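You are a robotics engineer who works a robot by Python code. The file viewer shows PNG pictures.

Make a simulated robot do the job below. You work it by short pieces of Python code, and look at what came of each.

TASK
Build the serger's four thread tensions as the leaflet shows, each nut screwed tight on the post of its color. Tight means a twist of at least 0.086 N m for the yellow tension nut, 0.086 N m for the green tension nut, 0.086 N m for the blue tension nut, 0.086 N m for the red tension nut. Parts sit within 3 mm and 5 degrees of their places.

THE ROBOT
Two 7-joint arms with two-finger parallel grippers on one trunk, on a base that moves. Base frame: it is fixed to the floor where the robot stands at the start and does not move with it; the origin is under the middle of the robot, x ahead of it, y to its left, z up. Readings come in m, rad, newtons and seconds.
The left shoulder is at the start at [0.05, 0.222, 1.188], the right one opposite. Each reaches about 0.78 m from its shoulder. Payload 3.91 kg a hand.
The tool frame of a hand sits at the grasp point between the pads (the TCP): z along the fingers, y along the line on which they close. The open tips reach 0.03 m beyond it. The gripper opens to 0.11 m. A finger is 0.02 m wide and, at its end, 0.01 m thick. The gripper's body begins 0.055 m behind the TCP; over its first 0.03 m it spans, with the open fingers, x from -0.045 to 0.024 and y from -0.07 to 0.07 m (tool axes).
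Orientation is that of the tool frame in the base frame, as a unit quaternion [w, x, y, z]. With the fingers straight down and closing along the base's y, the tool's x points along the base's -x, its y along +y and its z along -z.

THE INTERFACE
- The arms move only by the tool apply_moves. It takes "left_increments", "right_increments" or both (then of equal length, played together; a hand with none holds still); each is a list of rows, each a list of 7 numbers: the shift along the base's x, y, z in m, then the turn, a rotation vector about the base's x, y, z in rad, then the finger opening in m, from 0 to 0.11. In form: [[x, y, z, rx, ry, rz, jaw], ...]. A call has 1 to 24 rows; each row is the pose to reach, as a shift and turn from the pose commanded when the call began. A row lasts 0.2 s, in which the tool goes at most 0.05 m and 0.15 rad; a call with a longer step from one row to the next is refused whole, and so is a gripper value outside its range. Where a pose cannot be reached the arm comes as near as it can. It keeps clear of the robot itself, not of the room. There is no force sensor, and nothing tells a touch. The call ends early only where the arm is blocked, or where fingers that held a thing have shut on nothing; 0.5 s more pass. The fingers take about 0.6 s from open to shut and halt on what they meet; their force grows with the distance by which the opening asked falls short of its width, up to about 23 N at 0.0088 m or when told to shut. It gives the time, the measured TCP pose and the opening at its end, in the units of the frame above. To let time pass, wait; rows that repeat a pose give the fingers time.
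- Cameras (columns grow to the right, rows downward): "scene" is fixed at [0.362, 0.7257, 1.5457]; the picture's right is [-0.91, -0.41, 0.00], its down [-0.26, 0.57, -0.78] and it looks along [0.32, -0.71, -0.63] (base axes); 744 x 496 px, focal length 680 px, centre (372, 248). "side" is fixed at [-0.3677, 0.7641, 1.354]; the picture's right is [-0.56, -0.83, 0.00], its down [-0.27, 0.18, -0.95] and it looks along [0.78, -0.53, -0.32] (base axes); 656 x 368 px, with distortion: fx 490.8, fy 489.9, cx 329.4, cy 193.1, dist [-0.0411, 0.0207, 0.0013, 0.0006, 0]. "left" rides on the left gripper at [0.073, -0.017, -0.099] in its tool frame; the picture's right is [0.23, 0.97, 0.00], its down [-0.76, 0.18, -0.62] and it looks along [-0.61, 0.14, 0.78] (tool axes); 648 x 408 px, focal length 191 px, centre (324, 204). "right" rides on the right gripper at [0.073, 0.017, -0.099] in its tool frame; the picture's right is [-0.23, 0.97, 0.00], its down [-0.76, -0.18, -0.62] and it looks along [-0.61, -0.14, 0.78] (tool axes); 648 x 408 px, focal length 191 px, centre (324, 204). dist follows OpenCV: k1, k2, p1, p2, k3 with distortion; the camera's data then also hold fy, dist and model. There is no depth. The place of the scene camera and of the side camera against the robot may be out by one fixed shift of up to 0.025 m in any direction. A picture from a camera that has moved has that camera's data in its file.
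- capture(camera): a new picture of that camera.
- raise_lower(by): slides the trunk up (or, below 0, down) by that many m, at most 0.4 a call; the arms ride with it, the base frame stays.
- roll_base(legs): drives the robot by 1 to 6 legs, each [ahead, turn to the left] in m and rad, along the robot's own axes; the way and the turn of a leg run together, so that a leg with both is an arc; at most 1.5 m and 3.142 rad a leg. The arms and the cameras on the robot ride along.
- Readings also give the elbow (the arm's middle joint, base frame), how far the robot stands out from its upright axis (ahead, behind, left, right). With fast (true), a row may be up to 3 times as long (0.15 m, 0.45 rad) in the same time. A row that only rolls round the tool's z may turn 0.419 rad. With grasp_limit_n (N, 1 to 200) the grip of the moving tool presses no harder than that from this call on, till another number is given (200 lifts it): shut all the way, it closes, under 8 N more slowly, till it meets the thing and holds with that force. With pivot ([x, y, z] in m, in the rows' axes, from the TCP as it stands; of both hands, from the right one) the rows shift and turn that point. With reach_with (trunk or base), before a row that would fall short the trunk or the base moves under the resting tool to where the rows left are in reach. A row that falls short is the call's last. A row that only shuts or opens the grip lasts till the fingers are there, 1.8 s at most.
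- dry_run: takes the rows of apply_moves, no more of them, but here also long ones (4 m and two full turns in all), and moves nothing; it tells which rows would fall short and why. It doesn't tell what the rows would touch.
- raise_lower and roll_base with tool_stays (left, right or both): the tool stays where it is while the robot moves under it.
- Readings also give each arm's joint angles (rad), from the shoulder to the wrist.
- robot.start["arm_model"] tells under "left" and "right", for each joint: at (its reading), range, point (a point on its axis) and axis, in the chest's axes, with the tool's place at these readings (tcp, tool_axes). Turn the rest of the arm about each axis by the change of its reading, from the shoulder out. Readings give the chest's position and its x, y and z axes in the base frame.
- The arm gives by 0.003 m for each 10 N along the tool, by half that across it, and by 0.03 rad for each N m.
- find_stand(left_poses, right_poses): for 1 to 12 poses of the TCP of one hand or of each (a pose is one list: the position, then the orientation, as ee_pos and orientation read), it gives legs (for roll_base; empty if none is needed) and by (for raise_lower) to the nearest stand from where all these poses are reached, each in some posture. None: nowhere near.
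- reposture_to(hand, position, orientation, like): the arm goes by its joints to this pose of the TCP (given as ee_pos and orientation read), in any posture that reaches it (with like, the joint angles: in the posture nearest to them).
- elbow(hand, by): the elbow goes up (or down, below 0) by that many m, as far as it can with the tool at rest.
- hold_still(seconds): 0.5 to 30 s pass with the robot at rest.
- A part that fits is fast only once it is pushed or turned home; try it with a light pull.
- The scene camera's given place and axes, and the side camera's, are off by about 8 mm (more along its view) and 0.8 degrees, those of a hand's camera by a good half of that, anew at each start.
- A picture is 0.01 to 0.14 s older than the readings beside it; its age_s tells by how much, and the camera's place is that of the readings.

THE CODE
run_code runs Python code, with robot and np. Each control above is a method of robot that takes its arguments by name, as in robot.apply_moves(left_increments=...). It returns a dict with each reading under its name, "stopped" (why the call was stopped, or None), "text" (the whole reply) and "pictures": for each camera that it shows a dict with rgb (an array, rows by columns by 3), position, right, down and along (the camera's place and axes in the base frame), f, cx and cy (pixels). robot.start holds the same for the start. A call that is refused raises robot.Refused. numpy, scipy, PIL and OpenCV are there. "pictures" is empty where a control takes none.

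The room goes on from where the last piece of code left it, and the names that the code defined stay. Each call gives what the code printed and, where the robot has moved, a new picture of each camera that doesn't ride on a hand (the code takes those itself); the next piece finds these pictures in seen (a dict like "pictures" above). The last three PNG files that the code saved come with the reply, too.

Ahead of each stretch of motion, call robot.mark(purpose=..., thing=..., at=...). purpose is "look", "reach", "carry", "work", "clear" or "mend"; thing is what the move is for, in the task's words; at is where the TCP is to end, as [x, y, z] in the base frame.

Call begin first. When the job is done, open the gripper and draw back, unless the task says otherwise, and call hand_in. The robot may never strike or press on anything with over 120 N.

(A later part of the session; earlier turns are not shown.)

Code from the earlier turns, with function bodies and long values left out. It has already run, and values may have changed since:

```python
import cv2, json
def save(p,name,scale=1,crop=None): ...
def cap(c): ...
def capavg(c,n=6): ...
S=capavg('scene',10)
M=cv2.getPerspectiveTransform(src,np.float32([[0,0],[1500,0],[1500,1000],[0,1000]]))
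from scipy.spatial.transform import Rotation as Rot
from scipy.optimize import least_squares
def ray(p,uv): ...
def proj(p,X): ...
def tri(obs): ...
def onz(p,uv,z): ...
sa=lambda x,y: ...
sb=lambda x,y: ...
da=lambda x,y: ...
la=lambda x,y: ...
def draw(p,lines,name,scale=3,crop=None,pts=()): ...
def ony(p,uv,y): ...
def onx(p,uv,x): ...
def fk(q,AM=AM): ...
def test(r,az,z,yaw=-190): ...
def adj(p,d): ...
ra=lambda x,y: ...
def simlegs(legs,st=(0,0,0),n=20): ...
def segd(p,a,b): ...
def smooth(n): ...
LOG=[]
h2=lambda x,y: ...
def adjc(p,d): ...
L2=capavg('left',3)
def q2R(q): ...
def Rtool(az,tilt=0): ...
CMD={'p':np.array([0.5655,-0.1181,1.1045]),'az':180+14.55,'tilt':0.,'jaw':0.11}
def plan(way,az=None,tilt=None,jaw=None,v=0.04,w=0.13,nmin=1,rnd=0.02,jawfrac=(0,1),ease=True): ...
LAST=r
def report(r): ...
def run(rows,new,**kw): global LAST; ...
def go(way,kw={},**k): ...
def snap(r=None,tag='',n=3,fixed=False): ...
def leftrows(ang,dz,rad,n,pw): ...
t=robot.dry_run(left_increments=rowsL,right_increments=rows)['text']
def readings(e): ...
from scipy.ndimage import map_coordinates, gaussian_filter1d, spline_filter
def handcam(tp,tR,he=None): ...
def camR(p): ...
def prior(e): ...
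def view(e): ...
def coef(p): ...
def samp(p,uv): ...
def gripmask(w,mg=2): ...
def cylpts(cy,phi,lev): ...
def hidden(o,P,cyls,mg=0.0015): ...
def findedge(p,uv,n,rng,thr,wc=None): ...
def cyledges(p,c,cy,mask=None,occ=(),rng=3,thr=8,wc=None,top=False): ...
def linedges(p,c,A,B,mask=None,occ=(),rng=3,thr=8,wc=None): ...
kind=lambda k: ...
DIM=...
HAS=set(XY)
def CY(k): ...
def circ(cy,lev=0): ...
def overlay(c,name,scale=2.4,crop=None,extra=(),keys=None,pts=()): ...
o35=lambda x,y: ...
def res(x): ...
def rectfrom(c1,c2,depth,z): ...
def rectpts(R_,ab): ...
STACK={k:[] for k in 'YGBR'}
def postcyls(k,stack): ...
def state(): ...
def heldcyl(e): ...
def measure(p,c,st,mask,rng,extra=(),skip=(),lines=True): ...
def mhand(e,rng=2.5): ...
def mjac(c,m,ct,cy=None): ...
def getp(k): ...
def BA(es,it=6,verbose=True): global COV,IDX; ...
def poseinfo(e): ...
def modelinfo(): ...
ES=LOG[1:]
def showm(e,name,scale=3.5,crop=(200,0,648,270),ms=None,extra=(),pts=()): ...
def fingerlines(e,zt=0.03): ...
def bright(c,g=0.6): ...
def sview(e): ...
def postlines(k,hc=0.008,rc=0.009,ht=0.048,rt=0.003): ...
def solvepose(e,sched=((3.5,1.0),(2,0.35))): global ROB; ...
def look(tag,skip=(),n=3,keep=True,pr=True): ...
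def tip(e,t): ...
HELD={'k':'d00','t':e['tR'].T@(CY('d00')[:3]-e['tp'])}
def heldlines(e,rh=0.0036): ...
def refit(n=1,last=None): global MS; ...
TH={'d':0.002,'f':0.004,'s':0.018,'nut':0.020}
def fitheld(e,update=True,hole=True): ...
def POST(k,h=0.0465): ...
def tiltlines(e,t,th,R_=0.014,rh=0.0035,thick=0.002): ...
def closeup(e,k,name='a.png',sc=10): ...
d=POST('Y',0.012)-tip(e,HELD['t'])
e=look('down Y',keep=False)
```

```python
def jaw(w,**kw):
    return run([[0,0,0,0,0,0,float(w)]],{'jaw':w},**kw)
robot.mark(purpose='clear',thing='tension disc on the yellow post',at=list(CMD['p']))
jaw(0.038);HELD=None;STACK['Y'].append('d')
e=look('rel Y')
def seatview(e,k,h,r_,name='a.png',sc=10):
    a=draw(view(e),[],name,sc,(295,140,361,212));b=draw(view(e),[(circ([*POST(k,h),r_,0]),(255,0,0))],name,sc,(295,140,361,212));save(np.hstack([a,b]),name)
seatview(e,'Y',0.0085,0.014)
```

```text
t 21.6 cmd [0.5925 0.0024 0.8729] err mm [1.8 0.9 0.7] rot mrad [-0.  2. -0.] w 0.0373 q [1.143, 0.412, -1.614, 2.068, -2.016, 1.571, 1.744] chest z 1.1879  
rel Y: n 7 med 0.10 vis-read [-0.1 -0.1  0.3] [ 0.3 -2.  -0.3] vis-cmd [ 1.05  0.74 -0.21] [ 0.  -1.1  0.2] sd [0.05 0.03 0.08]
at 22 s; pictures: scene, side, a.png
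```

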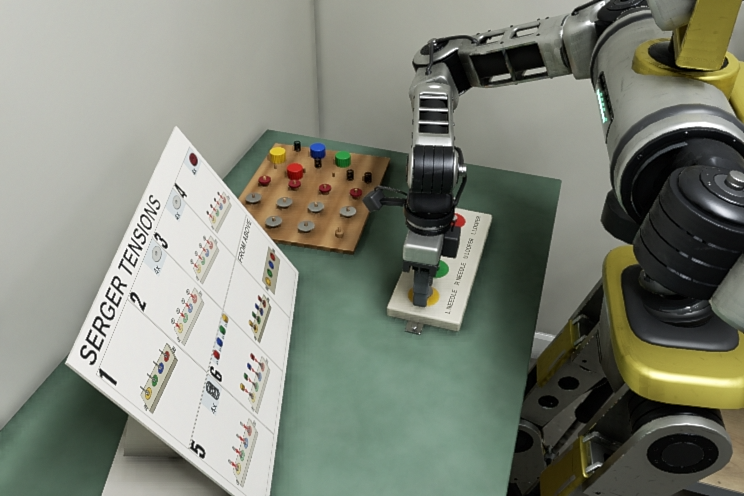

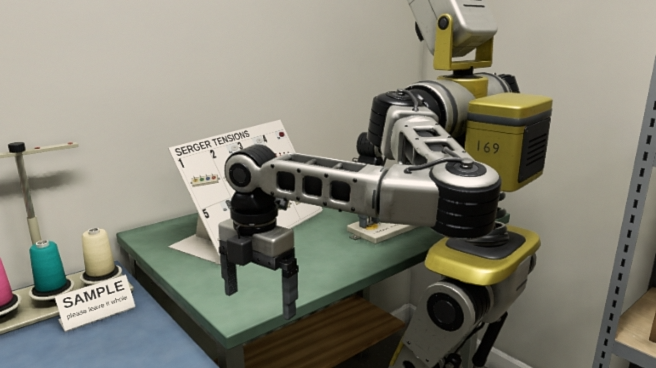

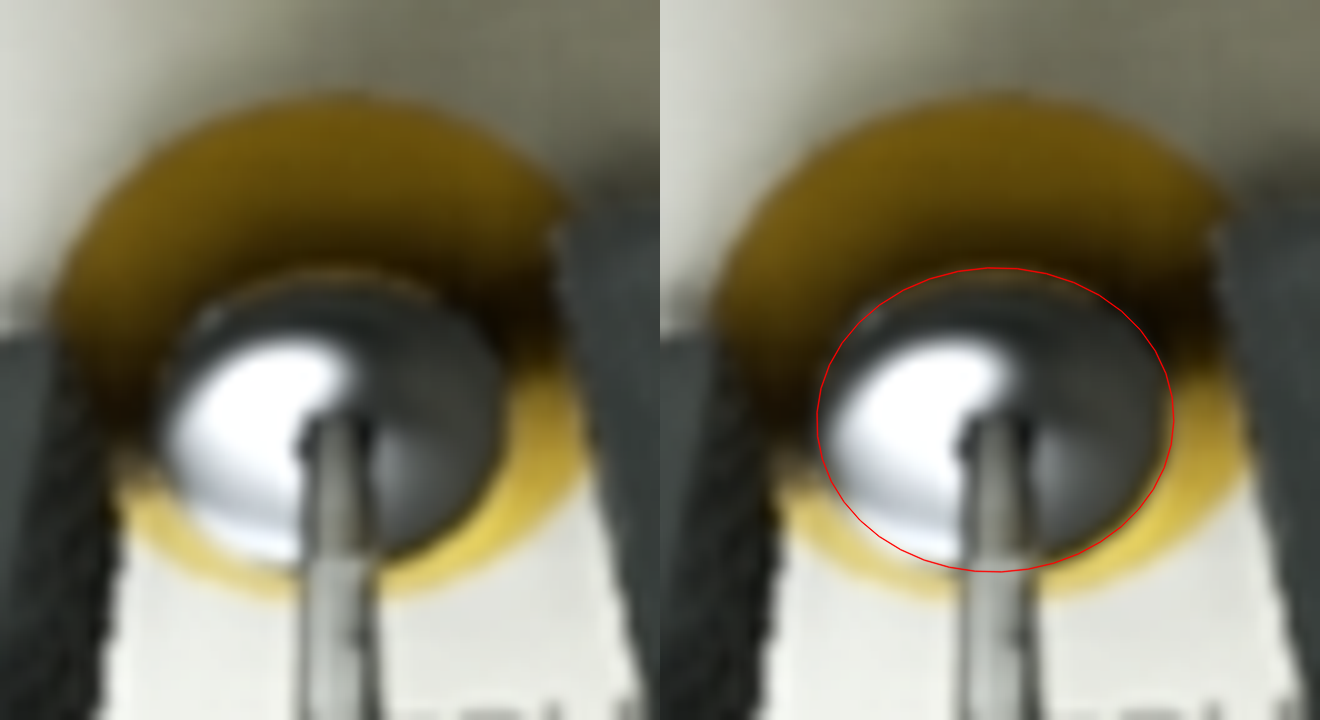

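```python
NAME={'d':'tension disc','f':'felt washer','s':'tension spring','nut':'tension nut'};COL={'Y':'yellow','G':'green','B':'blue','R':'red'}
ZTS={'d':0.0238,'f':0.0225,'s':0.0165,'nut':0.014};OPEN={'d':0.038,'f':0.034,'s':0.026,'nut':0.042}
VERB=False
def run(rows,new,**kw):
    global LAST
    r=robot.apply_moves(right_increments=rows,**kw);CMD.update(new);LAST=r
    if VERB or r['stopped']: report(r)
    if r['stopped']: print(r['text']); raise RuntimeError('stopped')
    return r
def brief(e):
    c=view(e);rs=np.concatenate([mjac(c,m,'h')[0] for m in e['m']]) if e['m'] else np.zeros(1)
    return f"{e['tag']} t{e['r']['clock']} n{len(e['m'])} med{np.median(np.abs(rs)):.2f} dr{np.linalg.norm(e['tp']-e['pr'][0])*1e3:.1f} w{e['r']['right_width']*1e3:.1f} err{np.round((e['tp']-e['cmd']['p'])*1e3,2)}"
def reach(k,az=10,tilt=0,zc=0.925):
    kd=kind(k);tgt=CY(k)[:3]-Rtool(az,tilt).apply([0,0,ZTS[kd]])+[0,0,0.001]
    robot.mark(purpose='reach',thing=NAME[kd]+' on the board',at=[float(x) for x in tgt])
    rows,new=plan([np.r_[CMD['p'][:2],zc+0.015],tgt+[0,0,0.045],tgt],az=az,tilt=tilt,jaw=OPEN[kd],v=0.048,jawfrac=(0.3,0.6))
    t=robot.dry_run(right_increments=rows)['text']
    if not t.startswith('every'): print(t);raise RuntimeError('reach')
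    run(rows,new)
    e=look('at '+k,pr=False);print(brief(e),'part in tool',np.round(e['tR'].T@(CY(k)[:3]-e['tp'])*1e3,2));return e
def grip(k,force):
    global HELD
    kd=kind(k);e=LOG[-1];d=CY(k)[:3]-tip(e,[0,0,ZTS[kd]]);assert np.linalg.norm(d)<0.006
    rows,new=plan([CMD['p']+d]);rows.append(rows[-1][:6]+[0.0]);new['jaw']=0.0
    run(rows,new,grasp_limit_n=force)
    e=look('grip '+k,skip=[k],pr=False)
    HELD={'k':k,'t':e['tR'].T@(CY(k)[:3]-e['tp']),'B':e['tR'].T@Rot.from_rotvec([0,0,np.radians(CMD['az'])]).as_matrix()};HAS.discard(k)
    print(brief(e),'part in tool',np.round(HELD['t']*1e3,2))
    assert abs(e['r']['right_width']-2*DIM[kd][1])<0.003
    return e
def off(e,P): return tip(e,HELD['t'])-[0,0,TH[kind(HELD['k'])]]-POST(P)   # part's underside against the post's tip
def carry(P,az=10,gap=0.0035):
    kd=kind(HELD['k']);tgt=POST(P)+[0,0,gap+TH[kd]]-Rtool(az,CMD['tilt']).apply(HELD['t'])
    robot.mark(purpose='carry',thing=f'{NAME[kd]} onto the {COL[P]} post',at=[float(x) for x in tgt-[0,0,gap+0.0465-SEAT(P)]])
    rows,new=plan([CMD['p']+[0,0,0.04 if kd in 'df' else 0.055],tgt+[0,0,0.014],tgt],az=az,v=0.048)
    t=robot.dry_run(right_increments=rows)['text']
    if not t.startswith('every'): print(t);raise RuntimeError('reach')
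    run(rows,new)
    e=look('hover '+P,pr=False);fitheld(e);print(brief(e),'off',np.round(off(e,P)*1e3,2));return e
def SEAT(P): return 0.0065+sum(TH[x] for x in STACK[P])
def step(P,gap,tag,g=1.0,**k):
    d=-off(LOG[-1],P)*[g,g,1]+[0,0,gap];go([CMD['p']+d],**k)
    e=look(tag+' '+P,keep=False,pr=False);print(brief(e),'move',np.round(d*1e3,2),'off',np.round(off(e,P)*1e3,2));return e
reach('d10');grip('d10',14);carry('G');e=step('G',0.0009,'align');closeup(e,'G')
```

```text
at d10 t24.5 n12 med0.19 dr0.7 w37.3 err[ 1.14  0.15 -0.11] part in tool [-1.13 -0.03 24.69]
grip d10 t25.3 n11 med0.19 dr0.3 w27.2 err[ 1.3  -0.37  0.21] part in tool [-0.09 -0.55 24.12]
held [-1.17 -0.05 24.12] (was [-0.09 -0.55 24.12]) bias -0.97 med 0.16 n 59 hole [-0.76  0.18] size [5.6 6.3]
hover G t27.6 n7 med0.11 dr0.7 w27.2 err[-0.17  0.68 -1.48] off [-1.16 -0.04  2.02]
align G t28.0 n7 med0.11 dr0.3 w27.2 err[-0.09  0.15 -1.04] move [ 1.16  0.04 -1.12] off [ 0.11 -0.52  1.34]
at 28 s; pictures: scene, side, a.png
```

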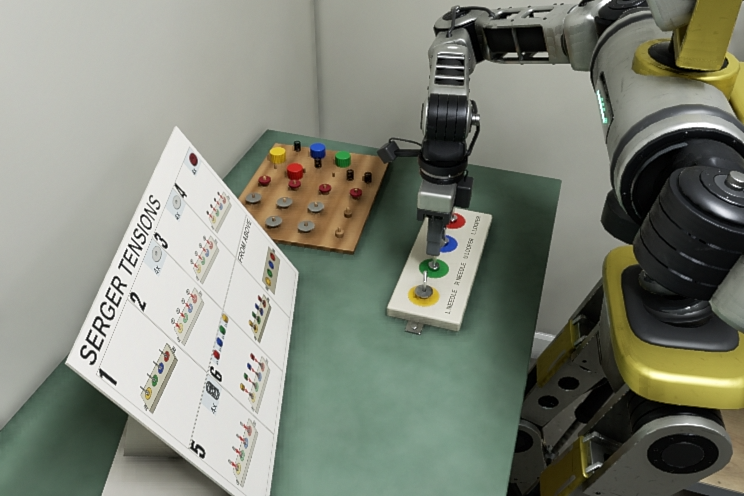

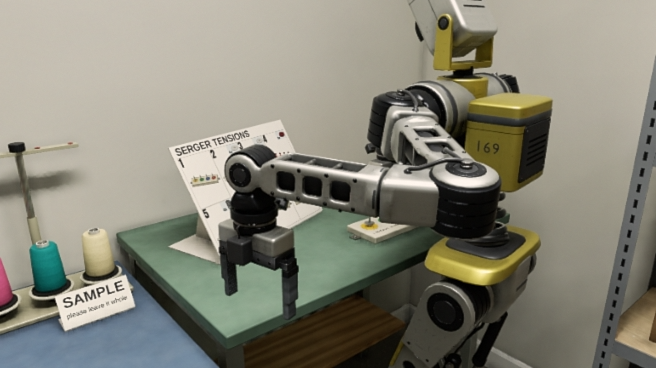

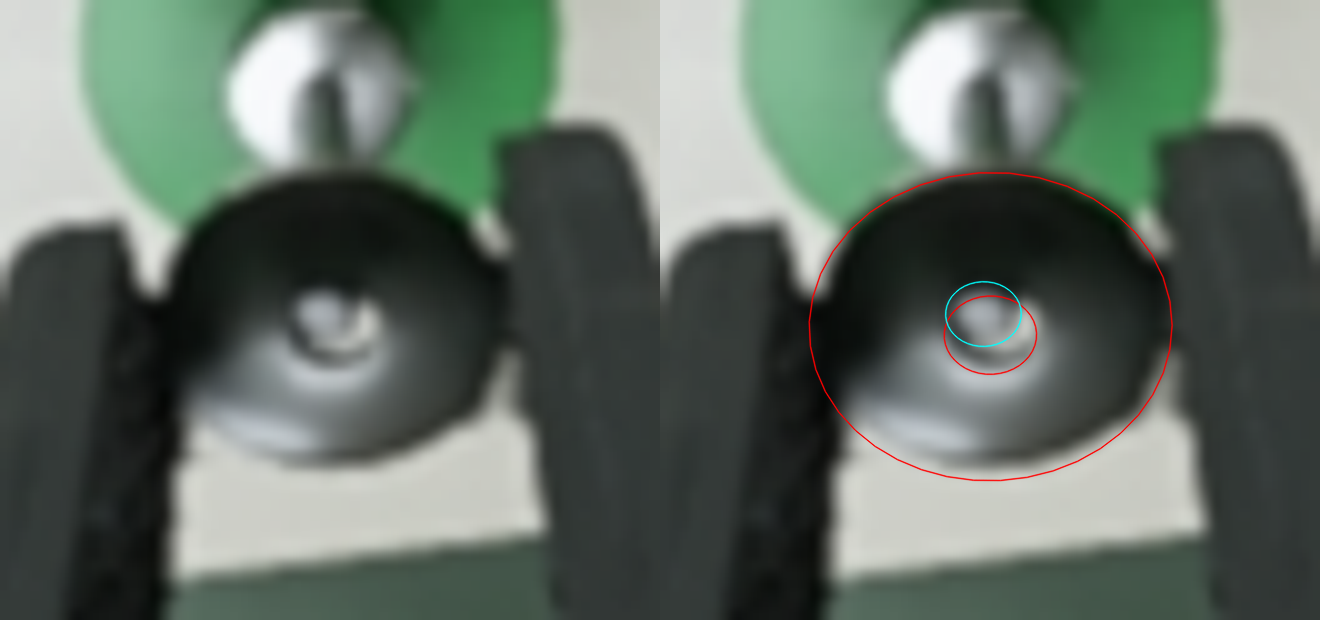

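```python
ims=[]
for x in LOG[-4:-1]:
    L=[(circ(CY('d10')),(0,255,255)),(circ([*CY('d10')[:3],0.0035,0]),(0,255,255))] if 'd10' in x['tag'] else heldlines(x)
    ims.append(draw(bright(view(x),0.7),L,'a.png',10,(302,158,354,210)))
ims2=[]
for x in [y for y in LOG if y['tag'] in ('at d00','grip d00','hover Y')]:
    L=[(circ(CY('d00')),(0,255,255)),(circ([*CY('d00')[:3],0.0035,0]),(0,255,255))] if 'd00' in x['tag'] else heldlines(x)
    ims2.append(draw(bright(view(x),0.7),L,'a.png',10,(302,158,354,210)))
save(np.vstack([np.hstack(ims),np.hstack(ims2)]),'a.png')
```

```text
at 28 s; pictures: a.png
```

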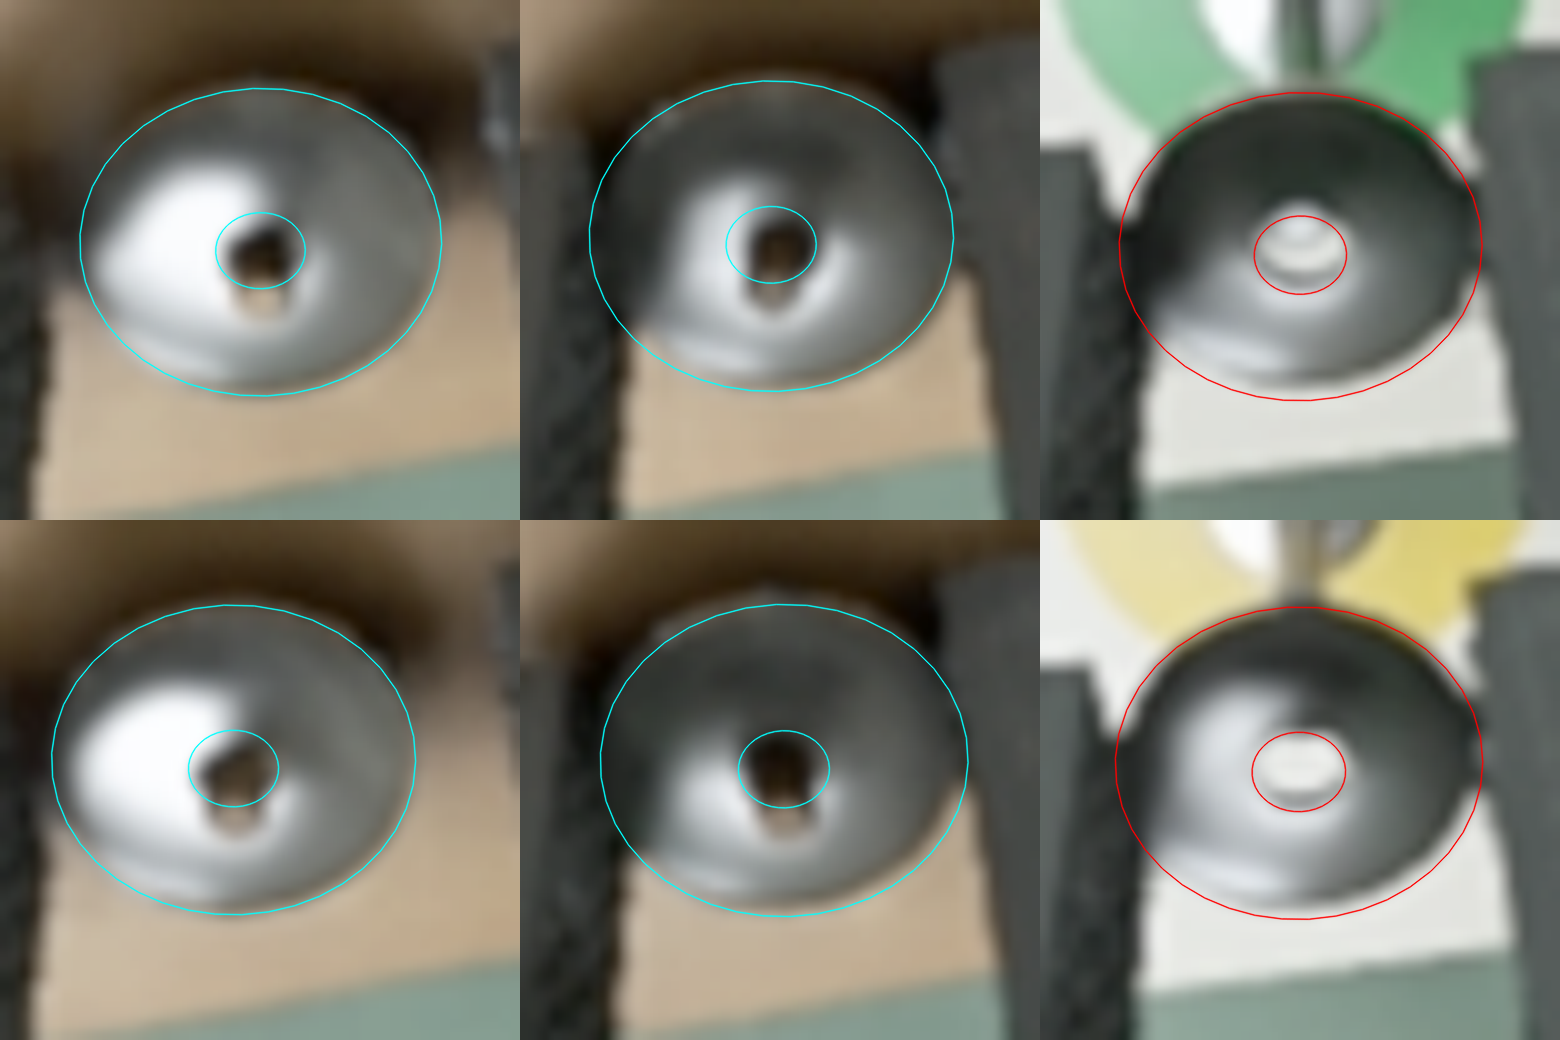

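```python
def lin(pr):
    x=np.clip(pr,0,255)/255;y=x**2.2;return 255*y/(1-0.6*y)
def fitpart(e,t,B,kd,thick,wc=None,arc=None,freebias=True,b0=0,thr=5):
    c=handcam(np.zeros(3),B.T);cy=np.r_[B.T@t,DIM[kd][1],thick];mask=gripmask(e['r']['right_width']+0.002,2);b=b0
    for rng in (2.5,1.8):
        m=cyledges(e['p'],c,cy,mask,(),rng,thr=thr,wc=wc)
        if arc is not None:
            s_=np.cos(m['phi'])<arc;m={k:v[s_] for k,v in m.items()}
        f=lambda x:np.r_[((proj(c,cylpts(np.r_[x[:2],cy[2:]],m['phi'],m['lev']))-m['uv'])*m['n']).sum(1)+(x[2] if freebias else b0),(x[2]-b0)*0.5]
        s=least_squares(f,np.r_[cy[:2],b],loss='cauchy',f_scale=0.3,x_scale=[.001,.001,1]);cy[:2]=s.x[:2];b=s.x[2]
    return B@cy[:3],b,float(np.median(np.abs(s.fun))),m
B0=np.diag([1.,-1,-1])
for k,P in (('d00','Y'),('d10','G')):
    for tag in ('at '+k,'grip '+k,'hover '+P):
        x=[y for y in LOG if y['tag']==tag][0]
        if 'hover' not in tag: t=x['tR'].T@(CY(k)[:3]-x['tp'])
        a=fitpart(x,t,B0,'d',0.0005,None,-0.3,False,-0.3);b=fitpart(x,t,B0,'d',0.0,lin)
        print(tag,'model',np.round(t*1e3,2),'far arc',np.round(a[0][:2]*1e3,2),round(a[2],2),'linear',np.round(b[0][:2]*1e3,2),round(b[1],2),round(b[2],2))
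```

```text
at d00 model [-0.05 -1.95 24.02] far arc [-0.21 -1.89] 0.06 linear [-0.1  -2.02] 0.18 0.1
grip d00 model [ 0.17  0.5  22.71] far arc [ 0.52 -0.03] 0.1 linear [0.79 0.11] 0.24 0.06
hover Y model [ 0.17  0.5  22.71] far arc [ 0.62 -0.36] 0.1 linear [0.68 0.21] 0.16 0.11
at d10 model [-1.13 -0.03 24.69] far arc [-1.41 -0.11] 0.05 linear [-1.21 -0.27] 0.22 0.12
grip d10 model [-0.09 -0.55 24.12] far arc [-0.46  0.29] 0.07 linear [-0.13  0.31] 0.3 0.13
hover G model [-0.09 -0.55 24.12] far arc [-0.4  0. ] 0.08 linear [-0.53  0.27] 0.01 0.11
at 28 s; pictures: none, as the robot has not moved
```

```python
def findedge(p,uv,n,rng,thr,wc=None):
    t=np.arange(-rng-1.5,rng+1.51,0.25)
    pr0=samp(p,uv[:,None]+n[:,None]*t[None,:,None]);pr=(wc or lin)(pr0)
    G=lambda a:np.linalg.norm(gaussian_filter1d(a,1.5,axis=1,order=1,mode='nearest')*4,axis=2)
    g=G(pr);g0=G(pr0)
    gw=np.sqrt(g*g0)*np.exp(-0.5*(t/(1.0*rng))**2)*(np.abs(t)<=rng)*np.pad((g[:,1:-1]>=g[:,2:])&(g[:,1:-1]>=g[:,:-2]),((0,0),(1,1)))
    i=np.clip(gw.argmax(1),1,len(t)-2);k=np.arange(len(uv));a,b,c=g[k,i-1],g[k,i],g[k,i+1]
    d=t[i]+0.25*np.clip(0.5*(a-c)/np.minimum(a-2*b+c,-1e-9),-1,1)
    return d,(gw.max(1)>0)&(g0[k,i]>thr),g0[k,i]
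refit(2);modelinfo()
for x in ES:print(poseinfo(x))
def fitheld(e):
    k=HELD['k'];kd=kind(k);g=[y for y in LOG if y['tag']=='grip '+k][-1];t=g['tR'].T@(CY(k)[:3]-g['tp'])
    th=0.0 if kd in 'df' else DIM[kd][2]
    a=fitpart(g,t,HELD['B'],kd,th,thr=3);b=fitpart(e,t,HELD['B'],kd,th,thr=3)
    print('held: model',np.round(t*1e3,2),'grip',np.round(a[0][:2]*1e3,2),round(a[1],2),round(a[2],2),'hover',np.round(b[0][:2]*1e3,2),round(b[1],2),round(b[2],2))
    tt=(a[0]+b[0])/2;tt[0]=0.8*tt[0]+0.2*t[0];HELD['t']=tt;e['st']['held']['t']=tt.copy();return a,b
solvepose(LOG[-1]);fitheld(LOG[-2]);print(off(LOG[-1],'G')*1e3)
```

```text
HE [ 4.5399 -1.0119 -3.2968  5.7151  4.8945 -1.3949] [ 0.0691  0.2114 -0.2844] sd [0.2969 0.2178 0.0999 0.4484 0.7738 1.1916]
ring [838.1129  24.0055   0.0001] [0.3039 0.0366 0.001 ]
d [839.0261  14.0289   0.4216] [0.2775 0.0255 0.0771]
f [840.9247  11.5767  -0.2077] [0.2888 0.0295 0.0847]
s [845.4284   6.9243  16.9943] [0.3464 0.0824 0.1568]
nut [846.6126  15.382   18.5876] [0.4135 0.1626 0.2583]
{'board': array([ 0.8845, -0.1852,  0.1924,  0.1199,  0.15  ,  0.827 ]), 'plate': array([ 0.5941, -0.0968,  0.112 ,  0.0539,  0.1391,  0.8367])} {('b', 'ring', 'h'): 0.05, ('b', 'd', 'h'): -0.13, ('b', 'f', 'h'): -0.1, ('b', 'nut', 'h'): -0.0, ('b', 'plate', 'h'): -0.15, ('b', 's', 'h'): 0.06, ('b', 'board', 'h'): -0.35, ('b', 'd', 's'): -0.03, ('b', 'f', 's'): -0.04, ('b', 'nut', 's'): 0.01, ('b', 'ring', 's'): 0.05, ('b', 's', 's'): 0.19, ('b', 'board', 's'): -0.18, ('b', 'plate', 's'): -0.11}
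roll1: n 3 med 0.08 vis-read [ 0.3 -0.3 -0.6] [-1.2  0.4 -1.1]
roll2: n 14 med 0.09 vis-read [-0.3  0.1  0.5] [-0.  -0.6 -1.1]
way1: n 21 med 0.10 vis-read [0.2 0.3 0.3] [-0.6 -0.3  1. ] vis-cmd [ 0.06 -0.22 -0.74] [-2.7  1.4 -1.7]
hover d00: n 12 med 0.13 vis-read [ 0.   0.  -0.2] [ 0.3 -0.3 -0.1] vis-cmd [ 0.56  0.67 -0.32] [-4.3 -0.4 -0.3]
at d00: n 10 med 0.13 vis-read [ 0.4  0.  -0. ] [ 0.9 -0.2 -0. ] vis-cmd [ 1.1  -1.31  0.57] [-4.4  0.4  0.1]
grip d00: n 9 med 0.12 vis-read [ 0.2 -0.6 -0.2] [ 0.7 -0.  -0.8] vis-cmd [ 0.95 -1.09  0.12] [1.7 3.5 0.9]
hover Y: n 7 med 0.07 vis-read [-0.4  0.   0.1] [-0.9  0.6  0.3] vis-cmd [-1.67  0.32 -0.42] [-0.7 -1.5 -0.5]
align Y: n 7 med 0.08 vis-read [-0.2  0.3 -0.4] [-0.8  0.1  0.6] vis-cmd [-1.51  0.54 -0.52] [ 0.6 -0.7  0.8]
rel Y: n 7 med 0.10 vis-read [-0.1 -0.1  0.1] [ 0.1 -1.3 -0.8] vis-cmd [ 1.09  0.7  -0.36] [-0.2 -0.4 -0.3]
at d10: n 12 med 0.13 vis-read [-0.3  0.1  0.2] [ 0.2 -0.2  0.7] vis-cmd [ 1.31  0.11 -0.44] [-0.   1.6  1.1]
grip d10: n 11 med 0.14 vis-read [ 0.2 -0.2  0. ] [-0.3  0.   0.8] vis-cmd [ 1.47 -0.43 -0.1 ] [-0.3  1.   1. ]
hover G: n 7 med 0.10 vis-read [0.1 0.4 0.1] [-0.9 -0.1  0.5] vis-cmd [-0.17  0.43 -1.48] [-0.6  1.6  1.2]
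held: model [-0.36 -0.59 24.15] grip [-0.08  0.18] 0.33 0.15 hover [-0.42  0.21] 0.07 0.1
[ 1.2258 -0.717   1.9085]
at 28 s; pictures: none, as the robot has not moved
```

```python
e=step('G',0.0009,'align')
if np.linalg.norm(off(e,'G')[:2])<0.0007:
    e=step('G',-0.0028,'thread')
closeup(e,'G')
```

```text
align G t28.7 n7 med0.10 dr0.3 w27.2 err[-0.04 -0.44 -0.19] move [-1.23  0.72 -1.01] off [ 0.01 -0.37  1.72]
thread G t29.4 n7 med0.10 dr0.2 w27.2 err[ 0.27 -0.53 -1.07] move [-0.01  0.37 -4.52] off [ 0.3  -0.08 -3.68]
at 29 s; pictures: scene, side, a.png
```

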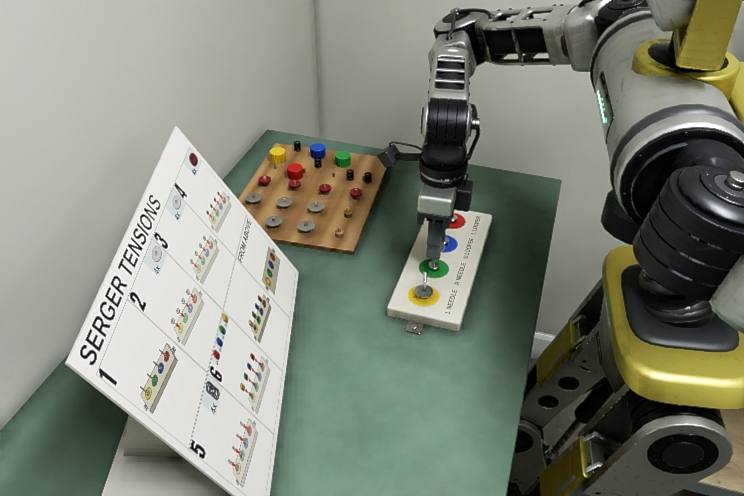

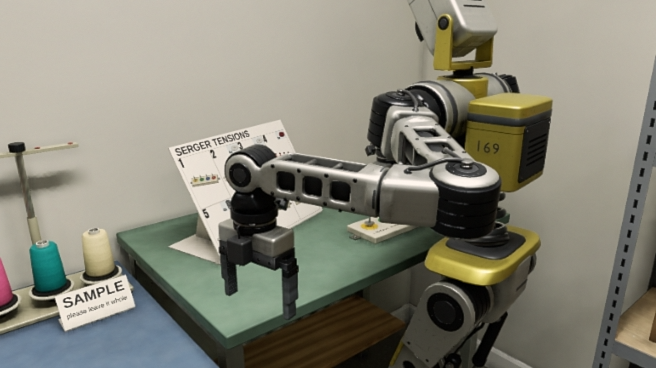

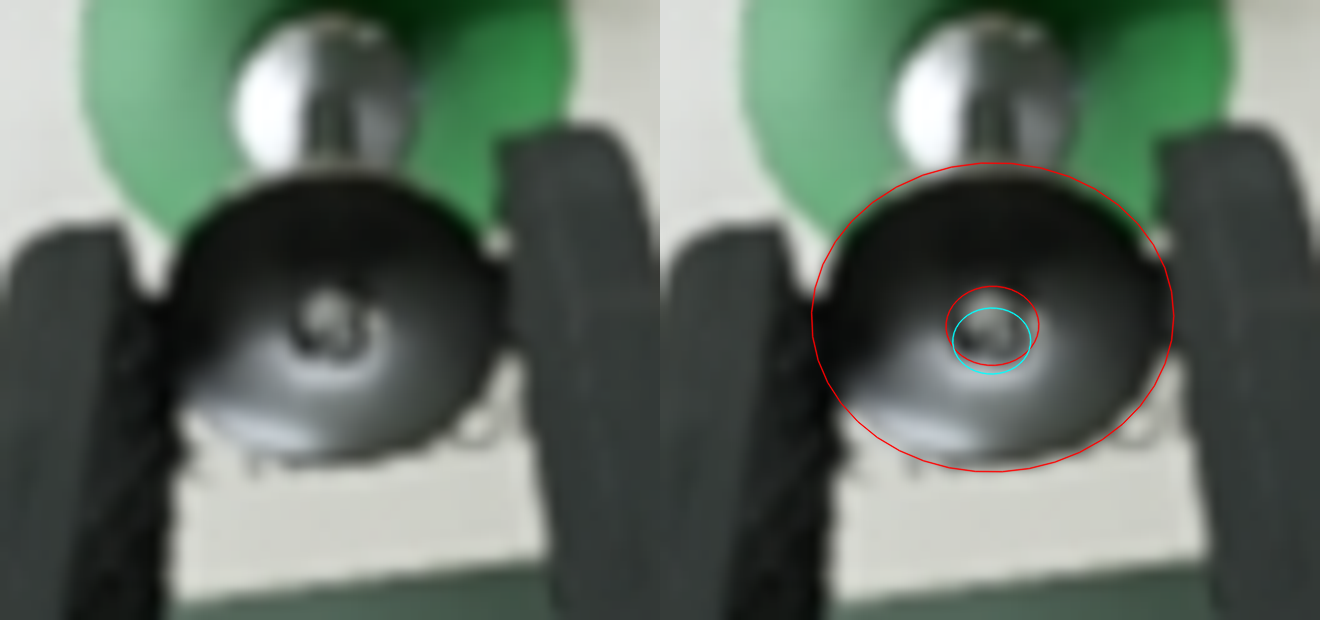

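```python
def lower(P,force=4,check=False,above=0.0012):
    global HELD
    kd=kind(HELD['k']);d=-off(LOG[-1],P)+[0,0,SEAT(P)+above-0.0465]
    d[2]+=(LOG[-1]['tp']-CMD['p'])[2]+0.0004
    rows,new=plan([CMD['p']+d],nmin=4)
    if check:
        run(rows,new,grasp_limit_n=force);e=look('down '+P,keep=False,pr=False);print(brief(e),'off',np.round((off(e,P)+[0,0,0.0465-SEAT(P)])*1e3,2));closeup(e,P,'b.png');jaw(OPEN[kd])
    else:
        rows.append(rows[-1][:6]+[OPEN[kd]]);new['jaw']=OPEN[kd];run(rows,new,grasp_limit_n=force)
    HELD=None;STACK[P].append(kd);e=look('rel '+P,pr=False);print(brief(e));return e
e=lower('G',check=True);seatview(e,'G',0.0085,0.014)
```

```text
down G t30.5 n7 med0.10 dr0.3 w27.8 err[ 0.3   0.09 -0.31] off [0.04 0.65 1.29]
rel G t31.1 n7 med0.09 dr0.4 w37.6 err[ 0.25  0.1  -0.41]
at 31 s; pictures: scene, side, b.png, a.png
```

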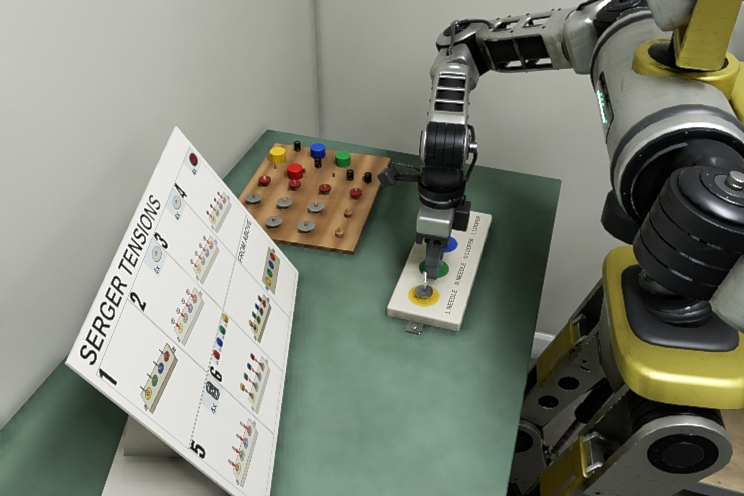

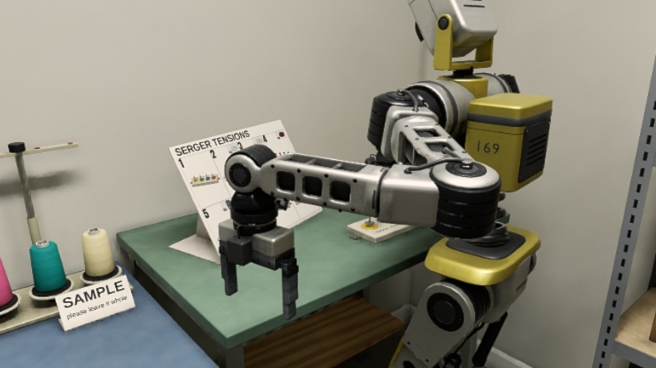

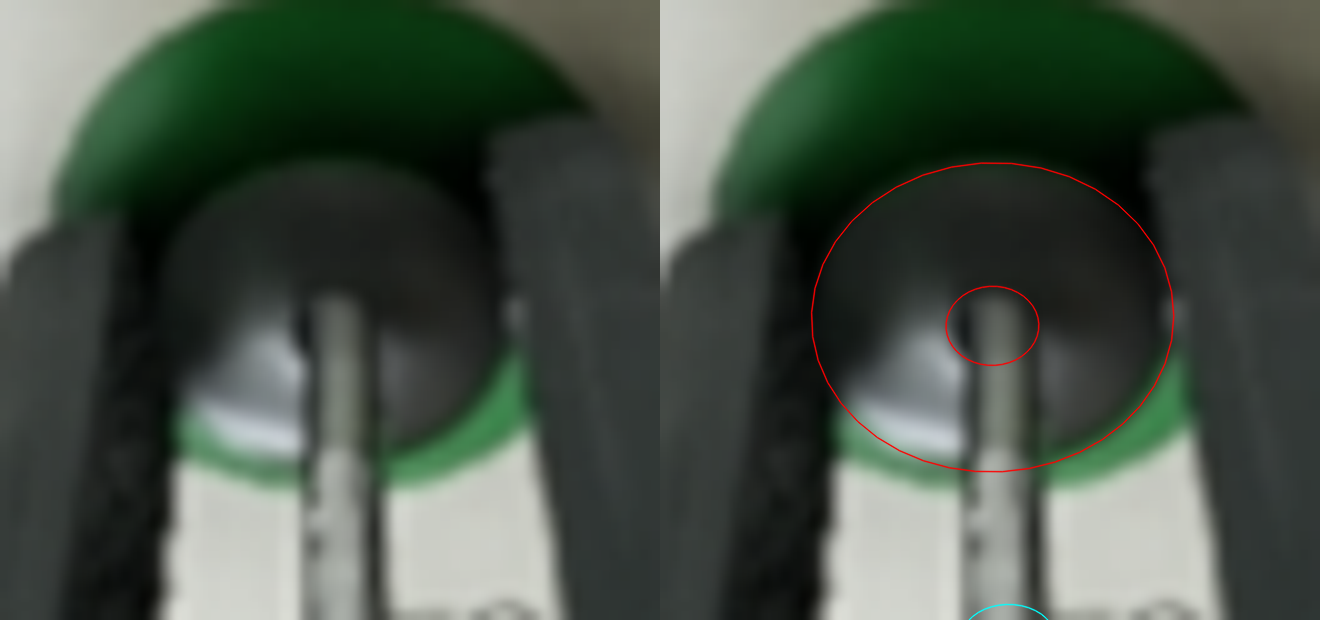

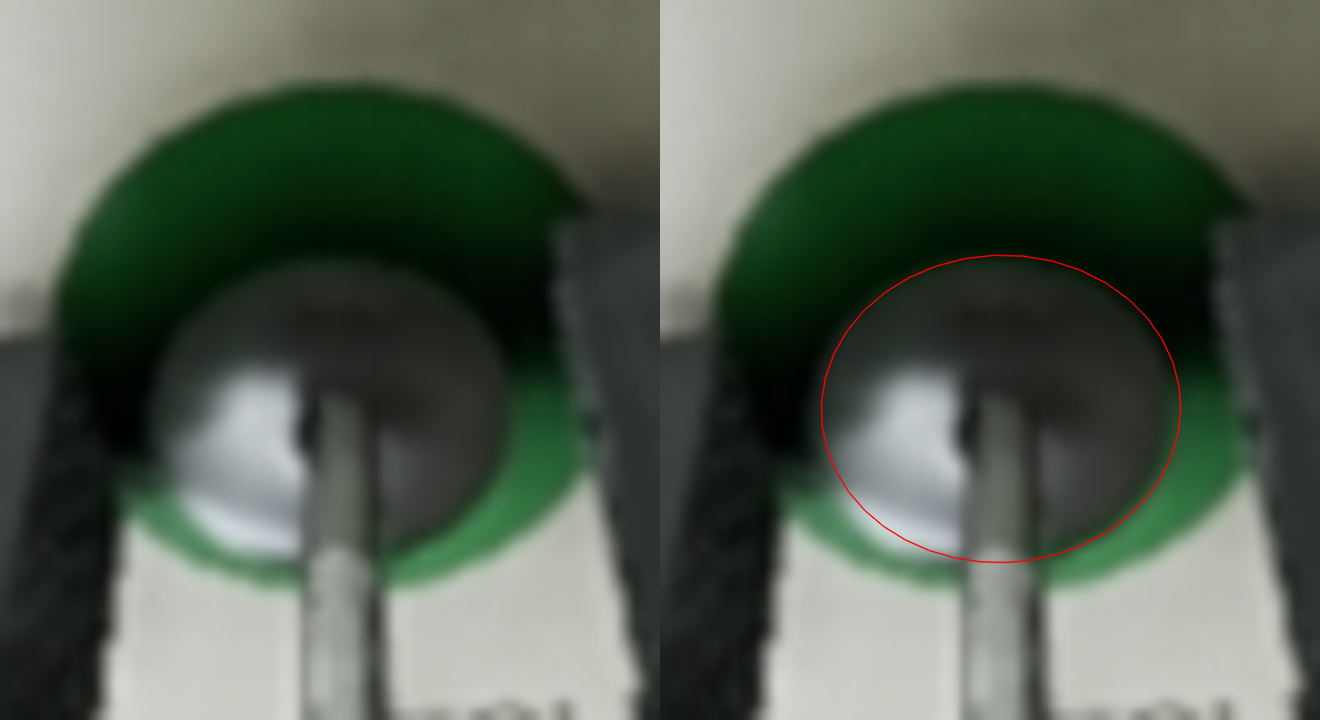

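```python
def partdiff(e0,e1):
    c=handcam(np.zeros(3),HELD['B'].T);t=HELD['B'].T@HELD['t'];R_=DIM[kind(HELD['k'])][1]
    uv=np.concatenate([proj(c,circ([*t,f*R_,0])) for f in (0.55,0.7,0.85)])
    return float(np.abs(samp(e0['p'],uv)-samp(e1['p'],uv)).mean())
def thread(P,depth=0.003,tol=0.00055):
    e=LOG[-1]
    for i in range(4):
        o=off(e,P)
        if np.linalg.norm(o[:2])<tol*(1+0.15*i) and o[2]<0.0036: break
        e=step(P,0.0011,'align')
    else: raise RuntimeError('not aligned')
    e1=step(P,-depth,'thread');pd=partdiff(e,e1);lag=off(e1,P)[2]+depth;print('partdiff',round(pd,1),'lag',round(lag*1e3,2))
    closeup(e1,P,'b.png',7)
    if pd>9 or lag>0.0015: raise RuntimeError('check')
def do(k,P,az=10,tilt=0,force=14):
    reach(k,az,tilt);grip(k,force);carry(P,gap=0.003);thread(P);e=lower(P);seatview(e,P,SEAT(P),DIM[kind(k)][1],sc=7)
do('d01','B')
```

```text
at d01 t33.9 n13 med0.20 dr0.6 w37.6 err[ 0.07 -1.96  0.03] part in tool [ 0.31 -1.9  24.84]
grip d01 t34.8 n12 med0.17 dr0.4 w27.7 err[-0.08 -1.28  0.03] part in tool [ 0.01  0.7  23.8 ]
held: model [ 0.01  0.7  23.8 ] grip [0.18 0.25] 0.2 0.16 hover [-0.03  0.1 ] 0.12 0.09
hover B t37.0 n7 med0.11 dr0.9 w27.6 err[-0.4   0.32  0.16] off [-0.47  0.84  3.16]
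align B t37.6 n7 med0.10 dr0.4 w27.6 err[-0.13 -0.07 -0.22] move [ 0.47 -0.84 -2.06] off [ 0.3  -0.38  0.73]
thread B t38.2 n7 med0.09 dr1.3 w27.6 err[ 0.37 -0.76  0.11] move [-0.3   0.38 -3.73] off [ 0.48 -0.69 -2.67]
partdiff 1.0 lag 0.33
rel B t39.5 n7 med0.10 dr1.2 w37.9 err[ 0.07 -1.02 -1.77]
at 40 s; pictures: scene, side, b.png, a.png
```

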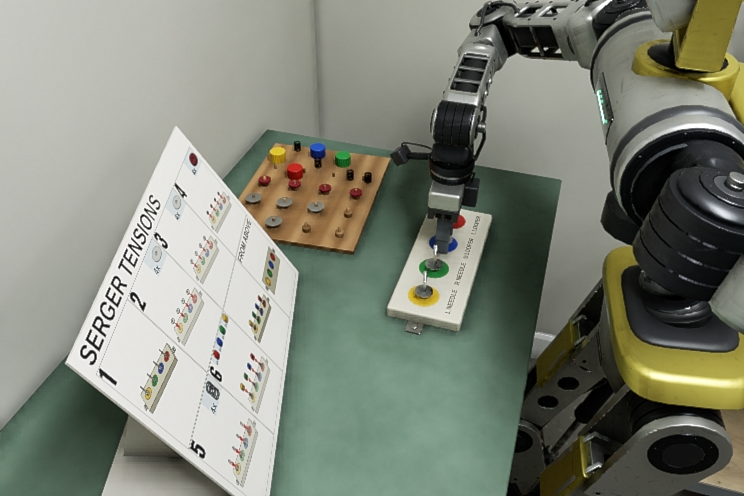

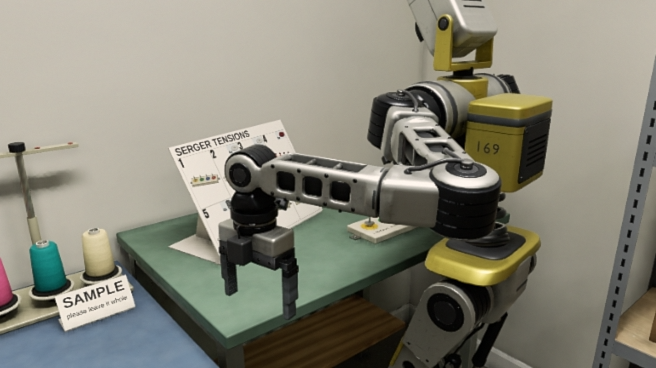

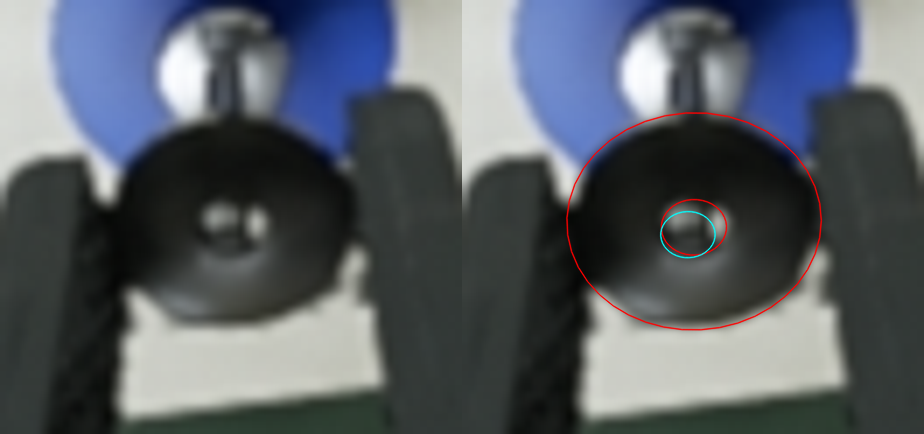

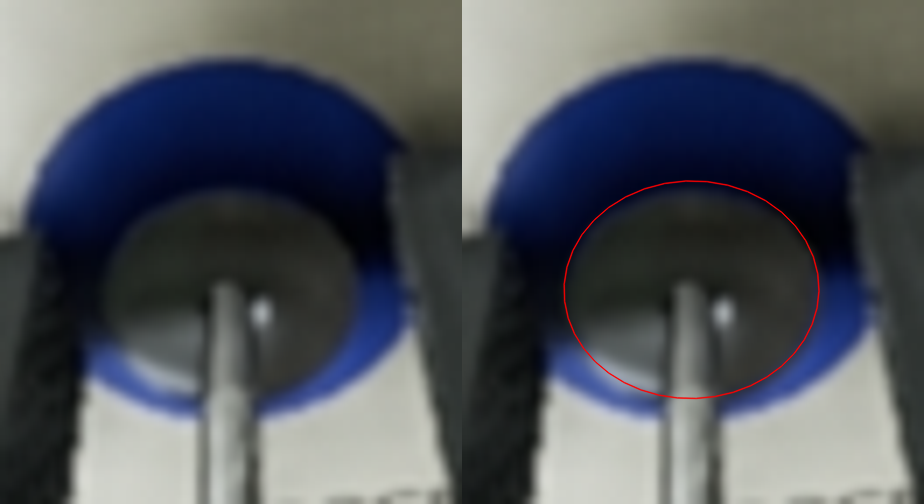

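```python
thread.__defaults__=(0.003,0.0007)
do('d11','R');print(LAST['right_joint angles'],LAST['chest position'])
```

```text
at d11 t42.3 n15 med0.22 dr1.1 w37.9 err[ 0.21 -0.84 -1.45] part in tool [-0.   -0.84 23.35]
grip d11 t43.4 n14 med0.22 dr1.2 w27.2 err[-0.32 -0.54 -0.81] part in tool [ 0.46  0.39 24.44]
held: model [ 0.46  0.39 24.44] grip [0.61 0.09] 0.22 0.08 hover [0.35 0.22] 0.08 0.18
hover R t45.8 n7 med0.14 dr0.5 w27.2 err[ 1.46  0.42 -0.82] off [1.4  0.69 2.18]
align R t46.2 n7 med0.13 dr1.1 w27.2 err[ 1.95  0.81 -0.66] move [-1.4  -0.69 -1.08] off [0.48 0.38 1.26]
thread R t46.8 n7 med0.13 dr1.2 w27.2 err[ 1.42  0.66 -0.78] move [-0.48 -0.38 -4.26] off [-0.52 -0.16 -3.12]
partdiff 6.5 lag -0.12
rel R t48.1 n7 med0.16 dr0.9 w37.7 err[ 0.64  0.67 -1.02]
[1.037, 1.196, -1.567, 2.4, -2.072, 1.391, 1.328] [0.2975, -0.0366, 1.1885]
at 48 s; pictures: scene, side, b.png, a.png
```

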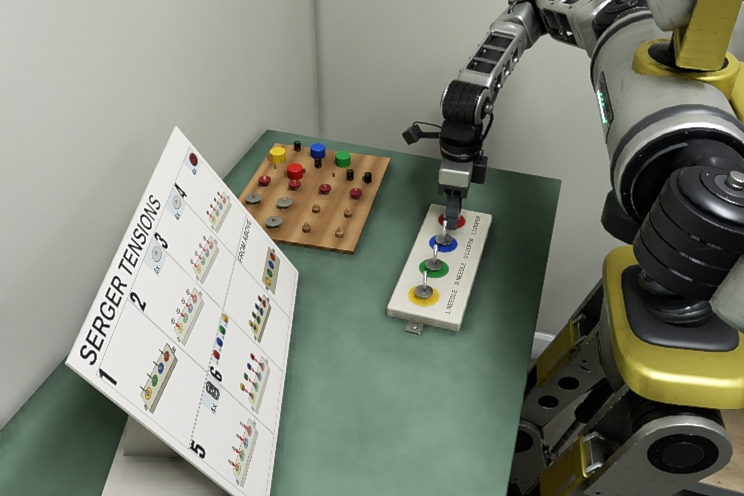

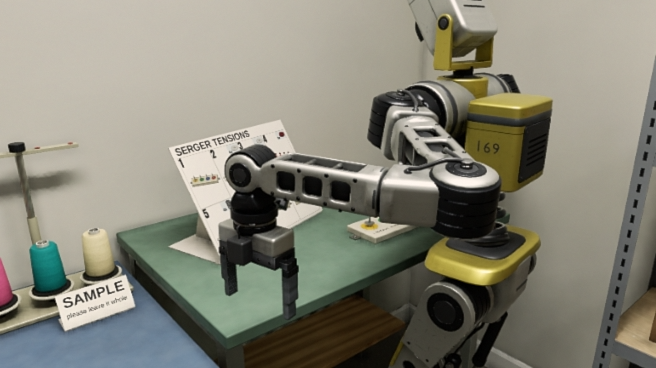

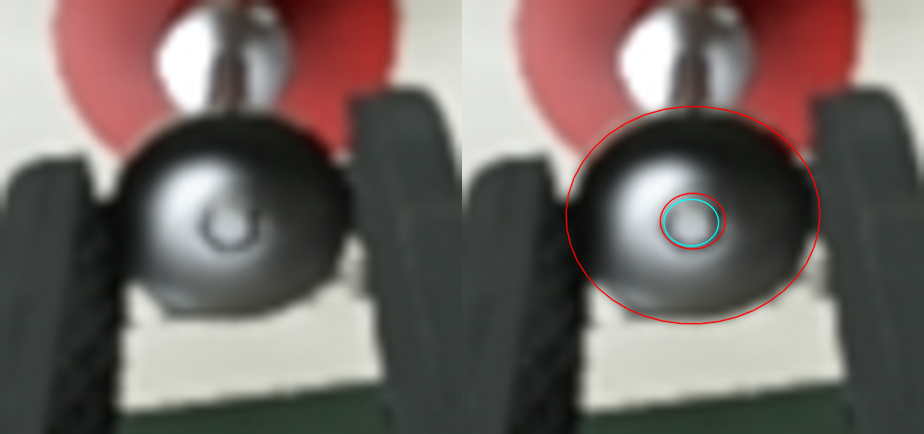

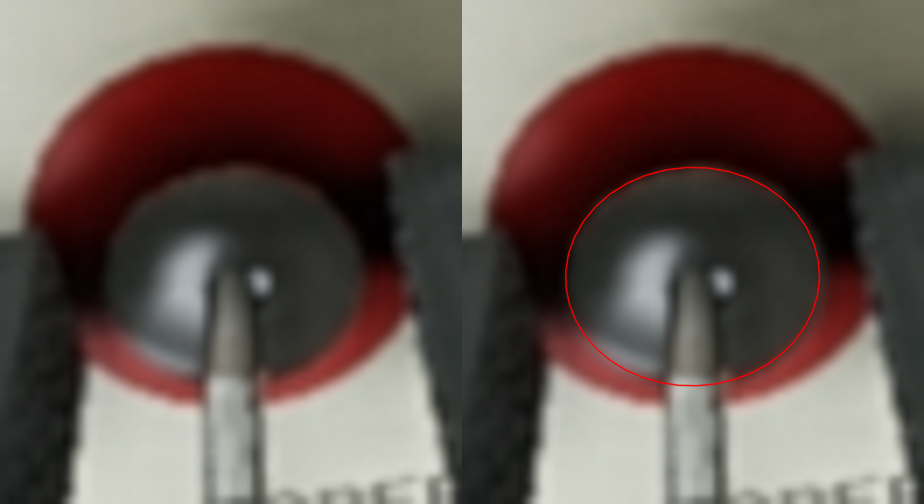

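```python
refit(1);modelinfo()
W=cv2.warpPerspective(S['rgb'],np.diag([2,2,1])@M,(3000,2000),flags=cv2.INTER_LANCZOS4)
save(W[190:930,800:2300],'a.png')
save(L2['rgb'][::-1,::-1].copy(),'b.png',13,(285,172,395,210))
x=[y for y in LOG if y['tag']=='rel R'][-1];save(x['p'],'c.png',6,(110,150,370,265))
```

```text
HE [ 4.7873 -0.8151 -3.2969  5.1232  3.7149 -1.4067] [ 0.0641  0.4622 -0.1896] sd [0.257  0.1968 0.0999 0.3424 0.6237 0.9028]
ring [838.2116  23.9922   0.0002] [0.2422 0.0312 0.001 ]
d [839.0655  14.0147   0.3577] [0.2153 0.0203 0.0617]
f [840.9511  11.5755  -0.1102] [0.2201 0.0226 0.0614]
s [845.4628   6.9182  17.0934] [0.2464 0.0614 0.1153]
nut [846.9156  15.29    18.8634] [0.2596 0.0638 0.1256]
{'board': array([ 0.8846, -0.1851,  0.1924,  0.1198,  0.1499,  0.8274]), 'plate': array([ 0.594 , -0.0966,  0.1106,  0.0539,  0.1391,  0.8367])} {('b', 'ring', 'h'): 0.08, ('b', 'd', 'h'): -0.1, ('b', 'f', 'h'): -0.11, ('b', 'nut', 'h'): 0.01, ('b', 'plate', 'h'): -0.07, ('b', 's', 'h'): 0.06, ('b', 'board', 'h'): -0.4, ('b', 'd', 's'): -0.01, ('b', 'f', 's'): -0.05, ('b', 'nut', 's'): 0.01, ('b', 'ring', 's'): 0.06, ('b', 's', 's'): 0.18, ('b', 'board', 's'): -0.28, ('b', 'plate', 's'): -0.11}
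at 48 s; pictures: a.png, b.png, c.png
```

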